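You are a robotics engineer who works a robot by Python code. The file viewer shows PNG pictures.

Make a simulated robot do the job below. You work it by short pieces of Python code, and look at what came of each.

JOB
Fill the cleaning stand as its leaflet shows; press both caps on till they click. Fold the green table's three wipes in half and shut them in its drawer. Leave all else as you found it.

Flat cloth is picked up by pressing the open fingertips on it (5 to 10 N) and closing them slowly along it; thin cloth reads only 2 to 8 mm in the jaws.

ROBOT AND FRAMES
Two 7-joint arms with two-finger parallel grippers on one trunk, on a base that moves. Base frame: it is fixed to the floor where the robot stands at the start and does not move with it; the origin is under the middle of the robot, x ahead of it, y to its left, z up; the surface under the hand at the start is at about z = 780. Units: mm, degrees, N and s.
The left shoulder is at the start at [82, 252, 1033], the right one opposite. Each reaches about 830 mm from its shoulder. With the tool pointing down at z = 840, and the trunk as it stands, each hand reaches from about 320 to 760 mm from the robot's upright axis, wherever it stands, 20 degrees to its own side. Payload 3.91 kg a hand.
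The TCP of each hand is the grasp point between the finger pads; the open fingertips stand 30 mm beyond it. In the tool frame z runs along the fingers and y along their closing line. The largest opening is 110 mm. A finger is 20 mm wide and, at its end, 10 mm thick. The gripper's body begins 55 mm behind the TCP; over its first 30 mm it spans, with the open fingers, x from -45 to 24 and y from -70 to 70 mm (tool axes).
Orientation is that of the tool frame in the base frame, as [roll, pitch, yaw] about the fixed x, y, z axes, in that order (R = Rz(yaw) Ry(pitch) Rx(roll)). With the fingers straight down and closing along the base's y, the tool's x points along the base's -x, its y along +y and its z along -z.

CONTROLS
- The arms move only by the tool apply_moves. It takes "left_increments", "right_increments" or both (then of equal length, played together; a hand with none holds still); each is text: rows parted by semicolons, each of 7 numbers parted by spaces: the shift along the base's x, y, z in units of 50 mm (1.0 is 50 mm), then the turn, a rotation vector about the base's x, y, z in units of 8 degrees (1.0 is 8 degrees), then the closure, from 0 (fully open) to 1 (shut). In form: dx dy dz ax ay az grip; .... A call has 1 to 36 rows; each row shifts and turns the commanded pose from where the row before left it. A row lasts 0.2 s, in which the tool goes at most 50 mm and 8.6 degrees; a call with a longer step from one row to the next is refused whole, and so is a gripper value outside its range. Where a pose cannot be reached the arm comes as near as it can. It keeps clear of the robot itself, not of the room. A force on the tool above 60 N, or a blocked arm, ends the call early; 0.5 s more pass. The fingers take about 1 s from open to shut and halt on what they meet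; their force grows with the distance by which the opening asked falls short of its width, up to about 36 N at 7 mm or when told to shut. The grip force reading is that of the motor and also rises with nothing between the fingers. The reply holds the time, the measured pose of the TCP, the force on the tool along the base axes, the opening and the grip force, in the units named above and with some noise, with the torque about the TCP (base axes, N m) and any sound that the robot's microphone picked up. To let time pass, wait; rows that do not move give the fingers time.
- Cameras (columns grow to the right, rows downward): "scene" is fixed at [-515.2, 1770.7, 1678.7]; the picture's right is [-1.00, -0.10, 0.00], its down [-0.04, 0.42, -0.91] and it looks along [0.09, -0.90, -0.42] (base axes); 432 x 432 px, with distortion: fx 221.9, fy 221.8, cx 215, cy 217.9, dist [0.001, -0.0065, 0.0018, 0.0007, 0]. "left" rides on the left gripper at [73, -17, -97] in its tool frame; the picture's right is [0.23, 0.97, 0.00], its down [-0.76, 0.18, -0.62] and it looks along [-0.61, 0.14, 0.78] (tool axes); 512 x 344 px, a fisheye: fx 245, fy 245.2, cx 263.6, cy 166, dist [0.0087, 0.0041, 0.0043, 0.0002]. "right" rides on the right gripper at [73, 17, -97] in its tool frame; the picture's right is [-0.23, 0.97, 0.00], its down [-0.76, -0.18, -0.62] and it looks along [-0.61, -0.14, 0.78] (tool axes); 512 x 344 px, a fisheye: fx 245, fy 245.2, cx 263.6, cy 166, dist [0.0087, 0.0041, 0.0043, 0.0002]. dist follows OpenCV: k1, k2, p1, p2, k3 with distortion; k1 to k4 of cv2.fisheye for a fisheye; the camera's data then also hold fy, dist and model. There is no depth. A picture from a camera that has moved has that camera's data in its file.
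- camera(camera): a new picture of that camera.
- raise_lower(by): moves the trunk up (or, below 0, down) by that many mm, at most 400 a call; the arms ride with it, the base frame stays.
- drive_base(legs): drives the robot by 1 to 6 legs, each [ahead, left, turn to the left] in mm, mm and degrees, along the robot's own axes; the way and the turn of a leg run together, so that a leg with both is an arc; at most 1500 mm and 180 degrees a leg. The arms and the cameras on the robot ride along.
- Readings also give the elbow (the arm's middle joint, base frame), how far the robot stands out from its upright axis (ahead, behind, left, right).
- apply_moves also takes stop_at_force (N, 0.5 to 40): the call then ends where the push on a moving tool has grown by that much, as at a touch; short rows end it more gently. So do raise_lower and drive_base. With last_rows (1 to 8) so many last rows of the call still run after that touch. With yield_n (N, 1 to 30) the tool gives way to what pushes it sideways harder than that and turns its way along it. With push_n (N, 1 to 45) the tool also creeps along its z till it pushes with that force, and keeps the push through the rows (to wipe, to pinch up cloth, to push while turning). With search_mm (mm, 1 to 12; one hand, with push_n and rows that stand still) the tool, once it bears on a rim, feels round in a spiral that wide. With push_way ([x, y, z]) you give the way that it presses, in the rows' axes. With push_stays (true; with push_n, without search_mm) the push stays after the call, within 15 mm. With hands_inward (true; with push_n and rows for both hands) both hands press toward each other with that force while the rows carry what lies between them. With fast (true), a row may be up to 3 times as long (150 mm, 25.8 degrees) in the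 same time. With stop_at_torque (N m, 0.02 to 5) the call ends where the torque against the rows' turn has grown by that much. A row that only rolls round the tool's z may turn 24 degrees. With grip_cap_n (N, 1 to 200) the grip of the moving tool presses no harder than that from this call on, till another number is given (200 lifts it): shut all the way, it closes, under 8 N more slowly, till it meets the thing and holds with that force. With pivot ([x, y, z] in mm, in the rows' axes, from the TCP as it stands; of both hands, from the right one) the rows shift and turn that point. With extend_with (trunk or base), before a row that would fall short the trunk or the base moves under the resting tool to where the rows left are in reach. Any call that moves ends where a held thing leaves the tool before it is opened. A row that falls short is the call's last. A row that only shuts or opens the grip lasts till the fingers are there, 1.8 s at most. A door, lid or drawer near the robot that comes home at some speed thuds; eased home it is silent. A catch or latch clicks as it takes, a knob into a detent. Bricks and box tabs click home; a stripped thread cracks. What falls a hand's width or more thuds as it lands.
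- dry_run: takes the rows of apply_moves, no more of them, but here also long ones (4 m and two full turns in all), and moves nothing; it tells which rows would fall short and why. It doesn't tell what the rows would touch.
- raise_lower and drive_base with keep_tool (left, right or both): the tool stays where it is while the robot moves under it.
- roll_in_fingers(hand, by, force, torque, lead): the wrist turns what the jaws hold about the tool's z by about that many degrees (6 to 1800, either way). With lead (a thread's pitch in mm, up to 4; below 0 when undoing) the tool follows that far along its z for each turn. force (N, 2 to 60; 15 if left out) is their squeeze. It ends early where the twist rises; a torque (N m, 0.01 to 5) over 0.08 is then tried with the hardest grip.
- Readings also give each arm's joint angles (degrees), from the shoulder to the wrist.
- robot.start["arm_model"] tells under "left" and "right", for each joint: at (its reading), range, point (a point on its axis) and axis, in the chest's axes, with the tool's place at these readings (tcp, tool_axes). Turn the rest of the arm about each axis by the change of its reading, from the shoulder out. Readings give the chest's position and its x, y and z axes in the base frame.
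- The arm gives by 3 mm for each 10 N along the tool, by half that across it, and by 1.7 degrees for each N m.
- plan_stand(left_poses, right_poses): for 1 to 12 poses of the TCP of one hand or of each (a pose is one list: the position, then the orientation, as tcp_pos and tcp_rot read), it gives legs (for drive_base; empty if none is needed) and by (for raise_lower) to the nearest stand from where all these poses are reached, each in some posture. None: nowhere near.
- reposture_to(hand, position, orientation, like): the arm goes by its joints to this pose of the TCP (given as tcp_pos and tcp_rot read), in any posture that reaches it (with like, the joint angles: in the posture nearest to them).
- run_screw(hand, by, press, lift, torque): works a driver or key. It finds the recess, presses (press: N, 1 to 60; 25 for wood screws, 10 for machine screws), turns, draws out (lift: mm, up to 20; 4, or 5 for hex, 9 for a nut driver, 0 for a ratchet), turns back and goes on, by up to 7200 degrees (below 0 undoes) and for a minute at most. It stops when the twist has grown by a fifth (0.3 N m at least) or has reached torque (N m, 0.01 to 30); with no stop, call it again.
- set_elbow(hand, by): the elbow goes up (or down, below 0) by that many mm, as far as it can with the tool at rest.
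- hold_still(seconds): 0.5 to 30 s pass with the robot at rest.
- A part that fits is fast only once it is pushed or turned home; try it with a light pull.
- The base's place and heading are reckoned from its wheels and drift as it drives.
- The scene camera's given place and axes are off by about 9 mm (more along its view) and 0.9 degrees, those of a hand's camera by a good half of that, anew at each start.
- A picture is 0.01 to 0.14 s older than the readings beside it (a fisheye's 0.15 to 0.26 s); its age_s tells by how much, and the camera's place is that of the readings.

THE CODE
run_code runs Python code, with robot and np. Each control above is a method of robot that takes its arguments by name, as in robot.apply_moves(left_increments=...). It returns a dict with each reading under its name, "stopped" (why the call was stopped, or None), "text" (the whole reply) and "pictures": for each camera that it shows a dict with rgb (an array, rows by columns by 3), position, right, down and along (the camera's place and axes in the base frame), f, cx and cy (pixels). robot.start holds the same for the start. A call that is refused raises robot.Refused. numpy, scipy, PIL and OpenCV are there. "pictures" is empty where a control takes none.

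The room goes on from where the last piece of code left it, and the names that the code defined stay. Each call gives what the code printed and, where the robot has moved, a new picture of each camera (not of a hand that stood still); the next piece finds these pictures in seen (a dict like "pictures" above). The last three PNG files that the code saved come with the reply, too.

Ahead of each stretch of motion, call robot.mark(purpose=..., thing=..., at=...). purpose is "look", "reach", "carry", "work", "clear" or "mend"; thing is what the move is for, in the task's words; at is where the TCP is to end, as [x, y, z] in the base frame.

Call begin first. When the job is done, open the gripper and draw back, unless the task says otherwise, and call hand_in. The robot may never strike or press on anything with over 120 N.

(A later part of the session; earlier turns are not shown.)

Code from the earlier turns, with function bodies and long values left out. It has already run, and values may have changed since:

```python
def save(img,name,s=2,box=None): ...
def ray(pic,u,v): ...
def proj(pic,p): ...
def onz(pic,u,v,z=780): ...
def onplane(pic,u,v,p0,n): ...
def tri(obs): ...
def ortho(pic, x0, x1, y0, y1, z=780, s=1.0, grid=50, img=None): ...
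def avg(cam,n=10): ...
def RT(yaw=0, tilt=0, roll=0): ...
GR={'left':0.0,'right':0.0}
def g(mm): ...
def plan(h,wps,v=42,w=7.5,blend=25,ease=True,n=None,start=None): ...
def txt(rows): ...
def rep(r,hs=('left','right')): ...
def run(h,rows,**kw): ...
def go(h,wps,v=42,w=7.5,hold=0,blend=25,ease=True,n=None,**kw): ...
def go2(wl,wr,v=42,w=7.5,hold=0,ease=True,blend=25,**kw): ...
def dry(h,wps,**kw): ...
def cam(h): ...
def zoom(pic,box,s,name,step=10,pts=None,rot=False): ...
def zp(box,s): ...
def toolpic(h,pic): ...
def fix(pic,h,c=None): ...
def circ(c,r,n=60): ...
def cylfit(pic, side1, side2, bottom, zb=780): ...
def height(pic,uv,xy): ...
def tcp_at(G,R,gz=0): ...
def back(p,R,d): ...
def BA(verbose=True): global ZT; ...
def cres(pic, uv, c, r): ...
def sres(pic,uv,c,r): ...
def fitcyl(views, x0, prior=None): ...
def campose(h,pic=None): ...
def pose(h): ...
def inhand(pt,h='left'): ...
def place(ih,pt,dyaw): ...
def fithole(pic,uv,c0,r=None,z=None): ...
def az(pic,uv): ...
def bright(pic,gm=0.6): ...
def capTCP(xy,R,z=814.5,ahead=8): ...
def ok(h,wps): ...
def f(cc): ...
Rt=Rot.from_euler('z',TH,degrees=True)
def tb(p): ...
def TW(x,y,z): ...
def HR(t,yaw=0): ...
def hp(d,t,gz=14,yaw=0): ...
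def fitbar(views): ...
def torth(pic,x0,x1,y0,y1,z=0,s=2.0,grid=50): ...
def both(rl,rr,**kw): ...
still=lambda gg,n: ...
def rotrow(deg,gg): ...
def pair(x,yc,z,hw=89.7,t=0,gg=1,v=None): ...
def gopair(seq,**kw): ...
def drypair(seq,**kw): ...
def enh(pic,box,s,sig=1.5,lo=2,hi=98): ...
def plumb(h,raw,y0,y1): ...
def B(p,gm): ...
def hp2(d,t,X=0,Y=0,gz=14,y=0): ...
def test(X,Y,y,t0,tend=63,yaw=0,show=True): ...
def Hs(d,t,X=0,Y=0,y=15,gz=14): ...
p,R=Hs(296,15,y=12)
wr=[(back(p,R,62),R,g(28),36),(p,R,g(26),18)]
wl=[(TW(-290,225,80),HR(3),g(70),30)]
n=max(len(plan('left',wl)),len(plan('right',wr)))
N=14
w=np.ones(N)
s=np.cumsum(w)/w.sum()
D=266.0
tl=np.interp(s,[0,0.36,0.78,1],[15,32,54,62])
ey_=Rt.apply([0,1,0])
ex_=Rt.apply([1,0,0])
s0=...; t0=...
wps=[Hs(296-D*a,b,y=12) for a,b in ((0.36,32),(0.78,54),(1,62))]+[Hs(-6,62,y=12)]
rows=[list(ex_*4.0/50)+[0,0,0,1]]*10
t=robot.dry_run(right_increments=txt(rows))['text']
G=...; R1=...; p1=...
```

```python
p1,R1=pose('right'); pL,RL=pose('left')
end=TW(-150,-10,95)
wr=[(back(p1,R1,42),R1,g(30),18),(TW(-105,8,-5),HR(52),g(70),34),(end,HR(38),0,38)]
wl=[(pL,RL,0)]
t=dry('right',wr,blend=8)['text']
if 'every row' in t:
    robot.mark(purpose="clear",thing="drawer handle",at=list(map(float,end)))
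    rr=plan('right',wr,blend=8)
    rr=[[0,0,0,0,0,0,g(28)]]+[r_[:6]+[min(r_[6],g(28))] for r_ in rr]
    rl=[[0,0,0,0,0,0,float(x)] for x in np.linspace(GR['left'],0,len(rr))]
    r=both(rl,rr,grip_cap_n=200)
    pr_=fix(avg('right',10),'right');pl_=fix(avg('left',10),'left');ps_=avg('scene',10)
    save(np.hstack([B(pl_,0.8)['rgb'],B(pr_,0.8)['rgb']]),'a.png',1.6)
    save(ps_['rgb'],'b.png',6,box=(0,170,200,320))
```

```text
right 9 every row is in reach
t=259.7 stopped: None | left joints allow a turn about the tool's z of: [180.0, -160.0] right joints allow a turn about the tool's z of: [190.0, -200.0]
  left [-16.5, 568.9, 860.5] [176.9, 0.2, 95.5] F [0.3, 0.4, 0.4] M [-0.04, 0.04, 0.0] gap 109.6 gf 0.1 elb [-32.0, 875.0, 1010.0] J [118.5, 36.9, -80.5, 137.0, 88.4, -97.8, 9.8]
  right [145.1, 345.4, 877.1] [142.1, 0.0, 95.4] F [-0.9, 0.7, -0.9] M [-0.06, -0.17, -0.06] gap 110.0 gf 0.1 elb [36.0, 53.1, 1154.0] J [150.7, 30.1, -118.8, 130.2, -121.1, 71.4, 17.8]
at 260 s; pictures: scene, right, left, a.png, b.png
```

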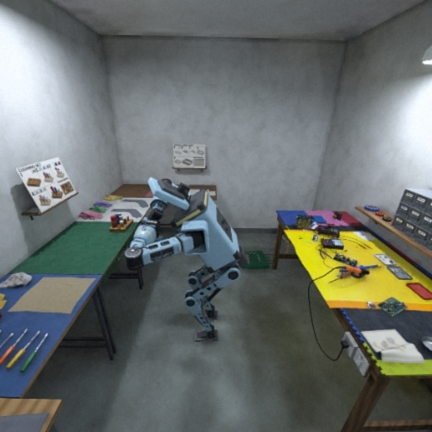

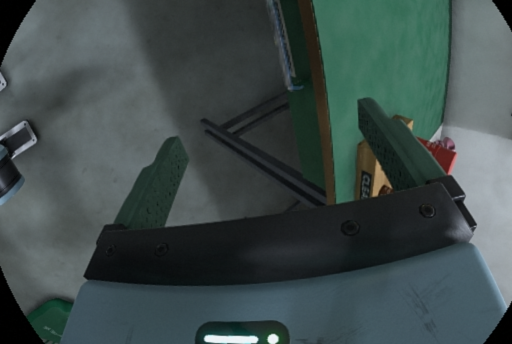

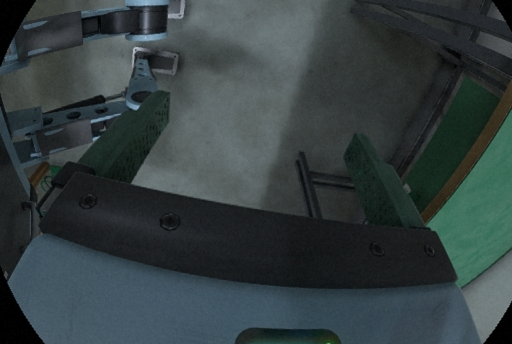

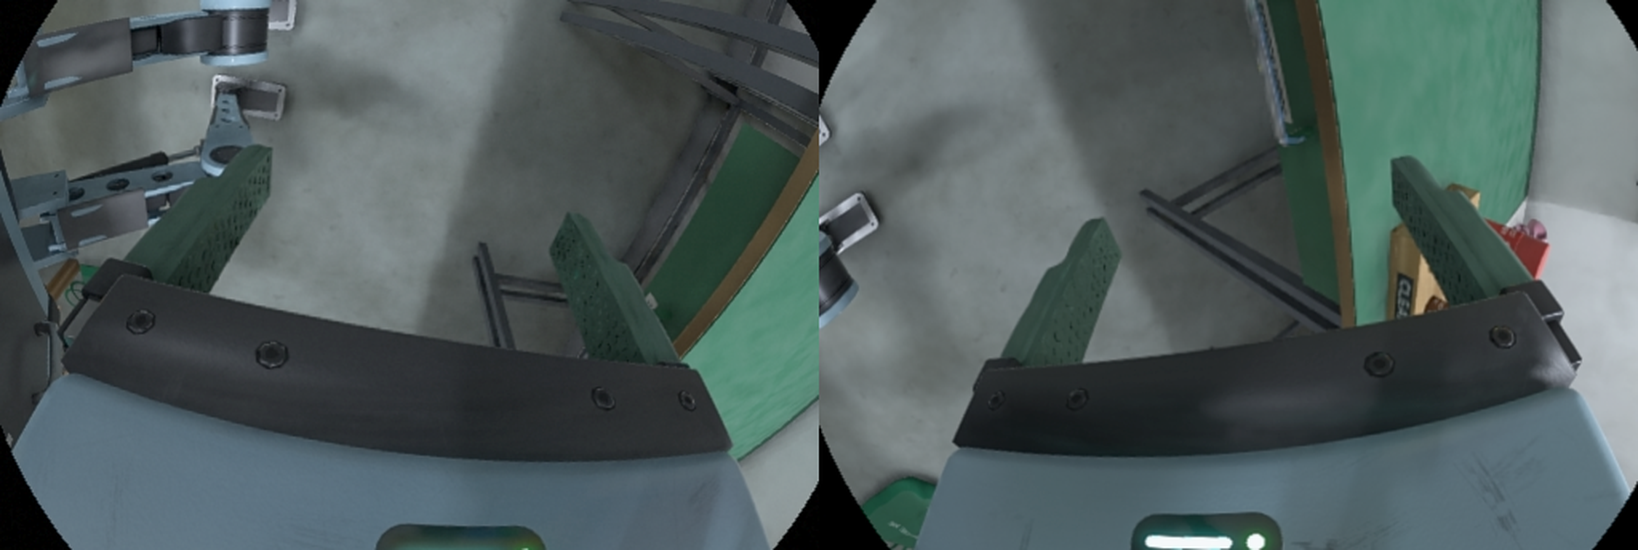

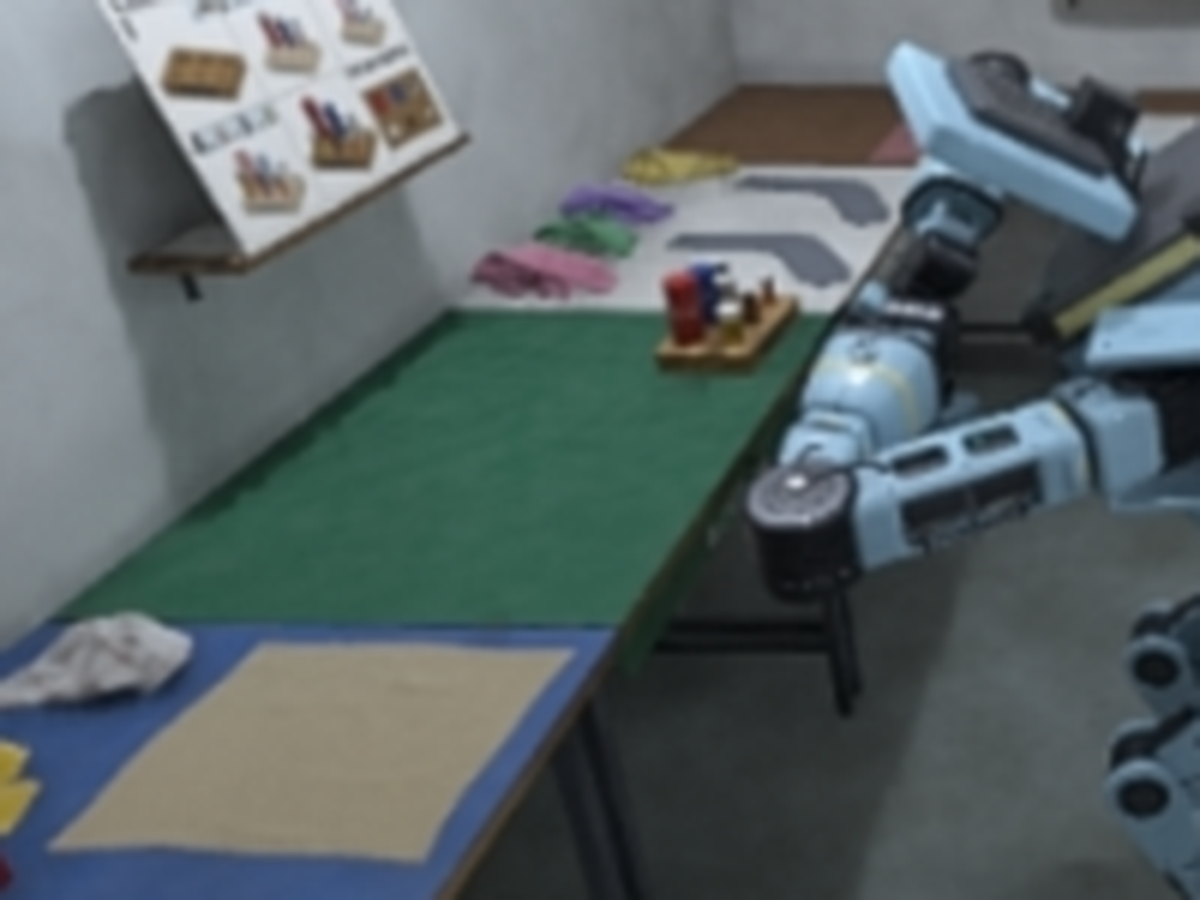

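```python
bar=[TW(12.4,y,-76) for y in range(-60,70,10)]
zoom(B(pr_,0.7),(240,0,350,120),7,'a.png',pts=bar,step=20)
s0=robot.start['pictures']['scene']['rgb']
save(np.hstack([s0,ps_['rgb']]),'b.png',2)
save(np.hstack([s0[170:260,70:190],ps_['rgb'][170:260,70:190]]),'c.png',7)
```

```text
at 260 s; pictures: a.png, b.png, c.png
```

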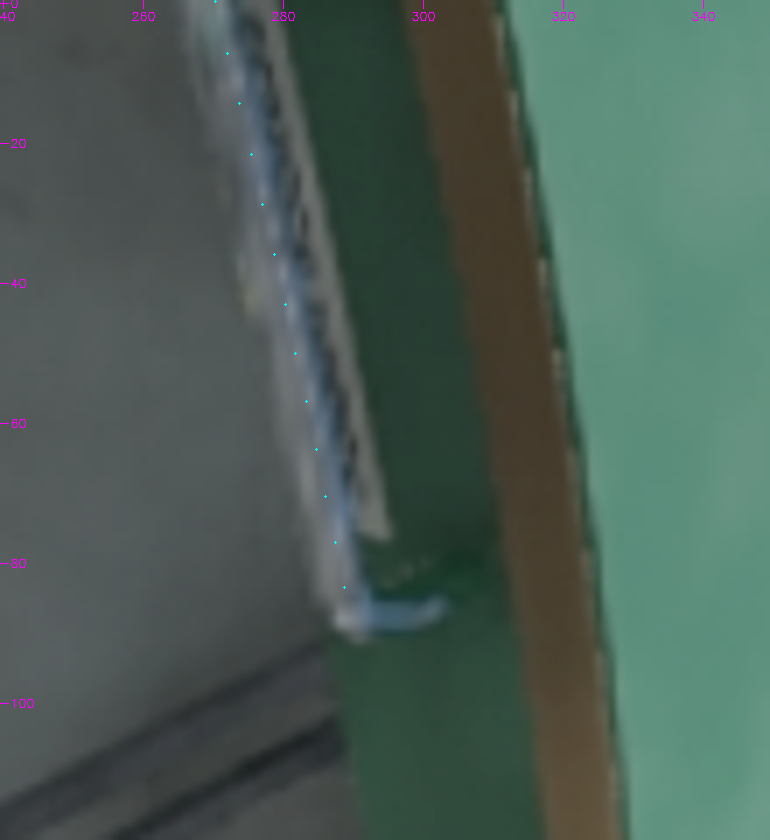

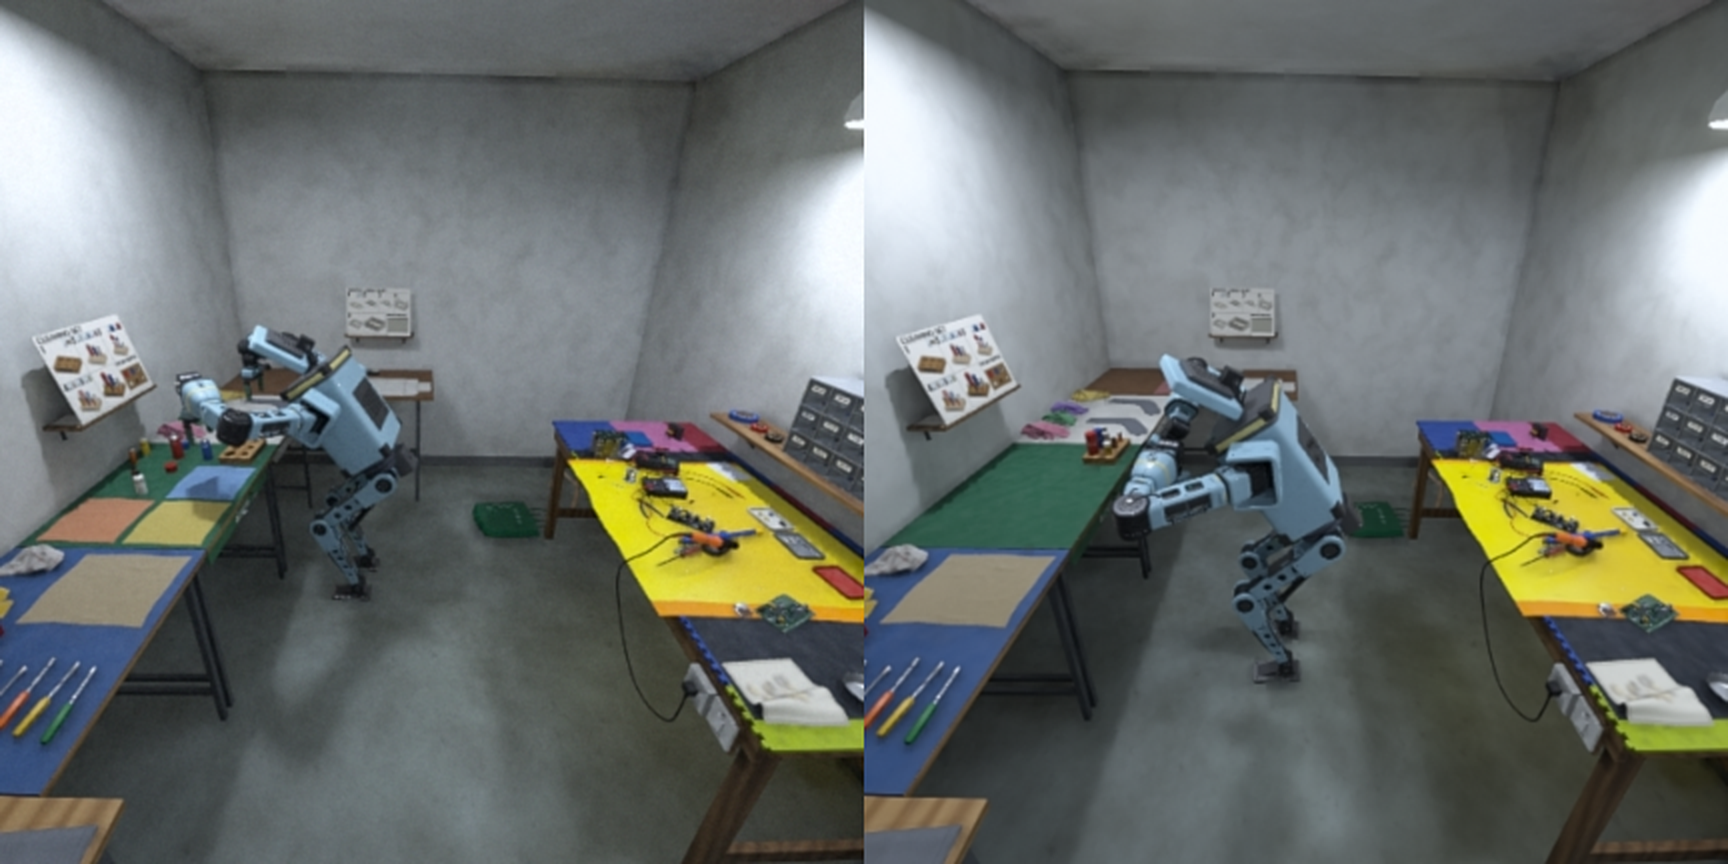

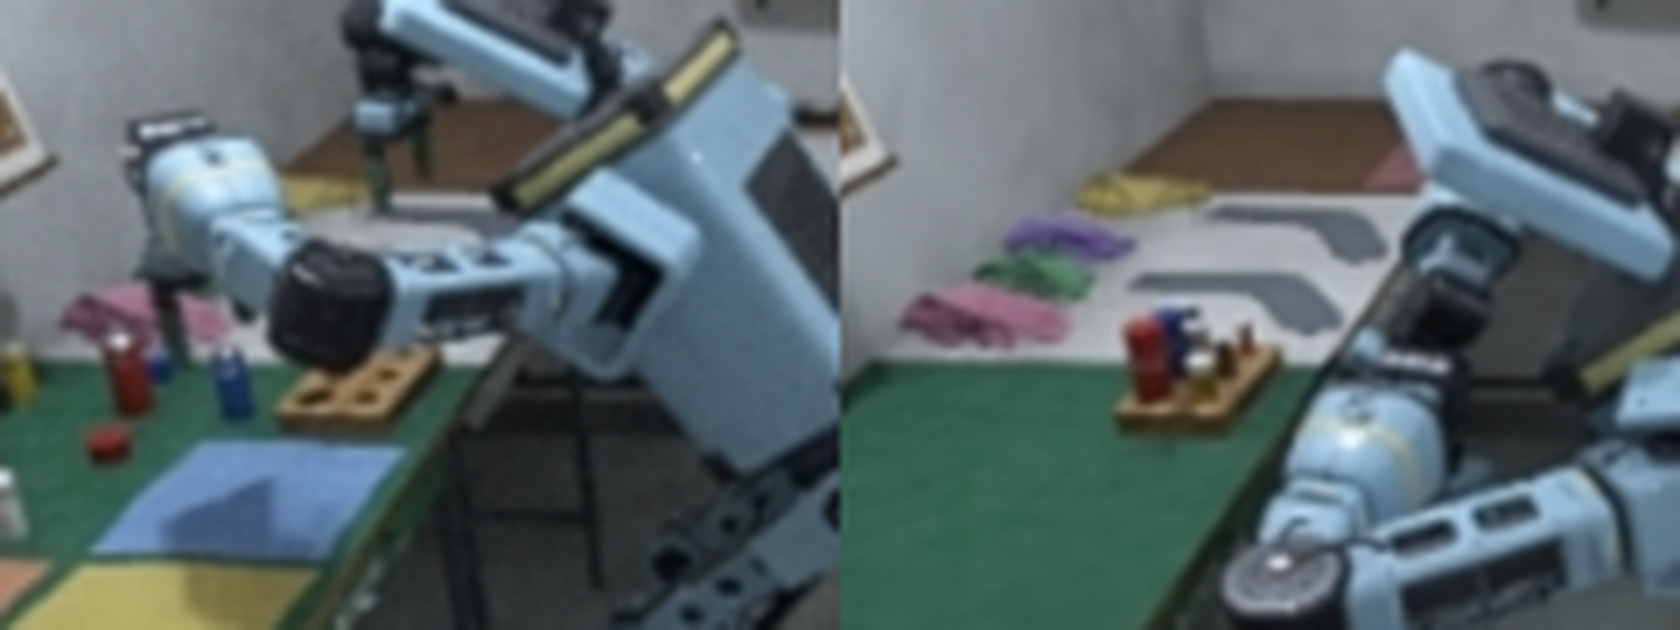

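Request:
hand_in()

```text
Handed in.
```

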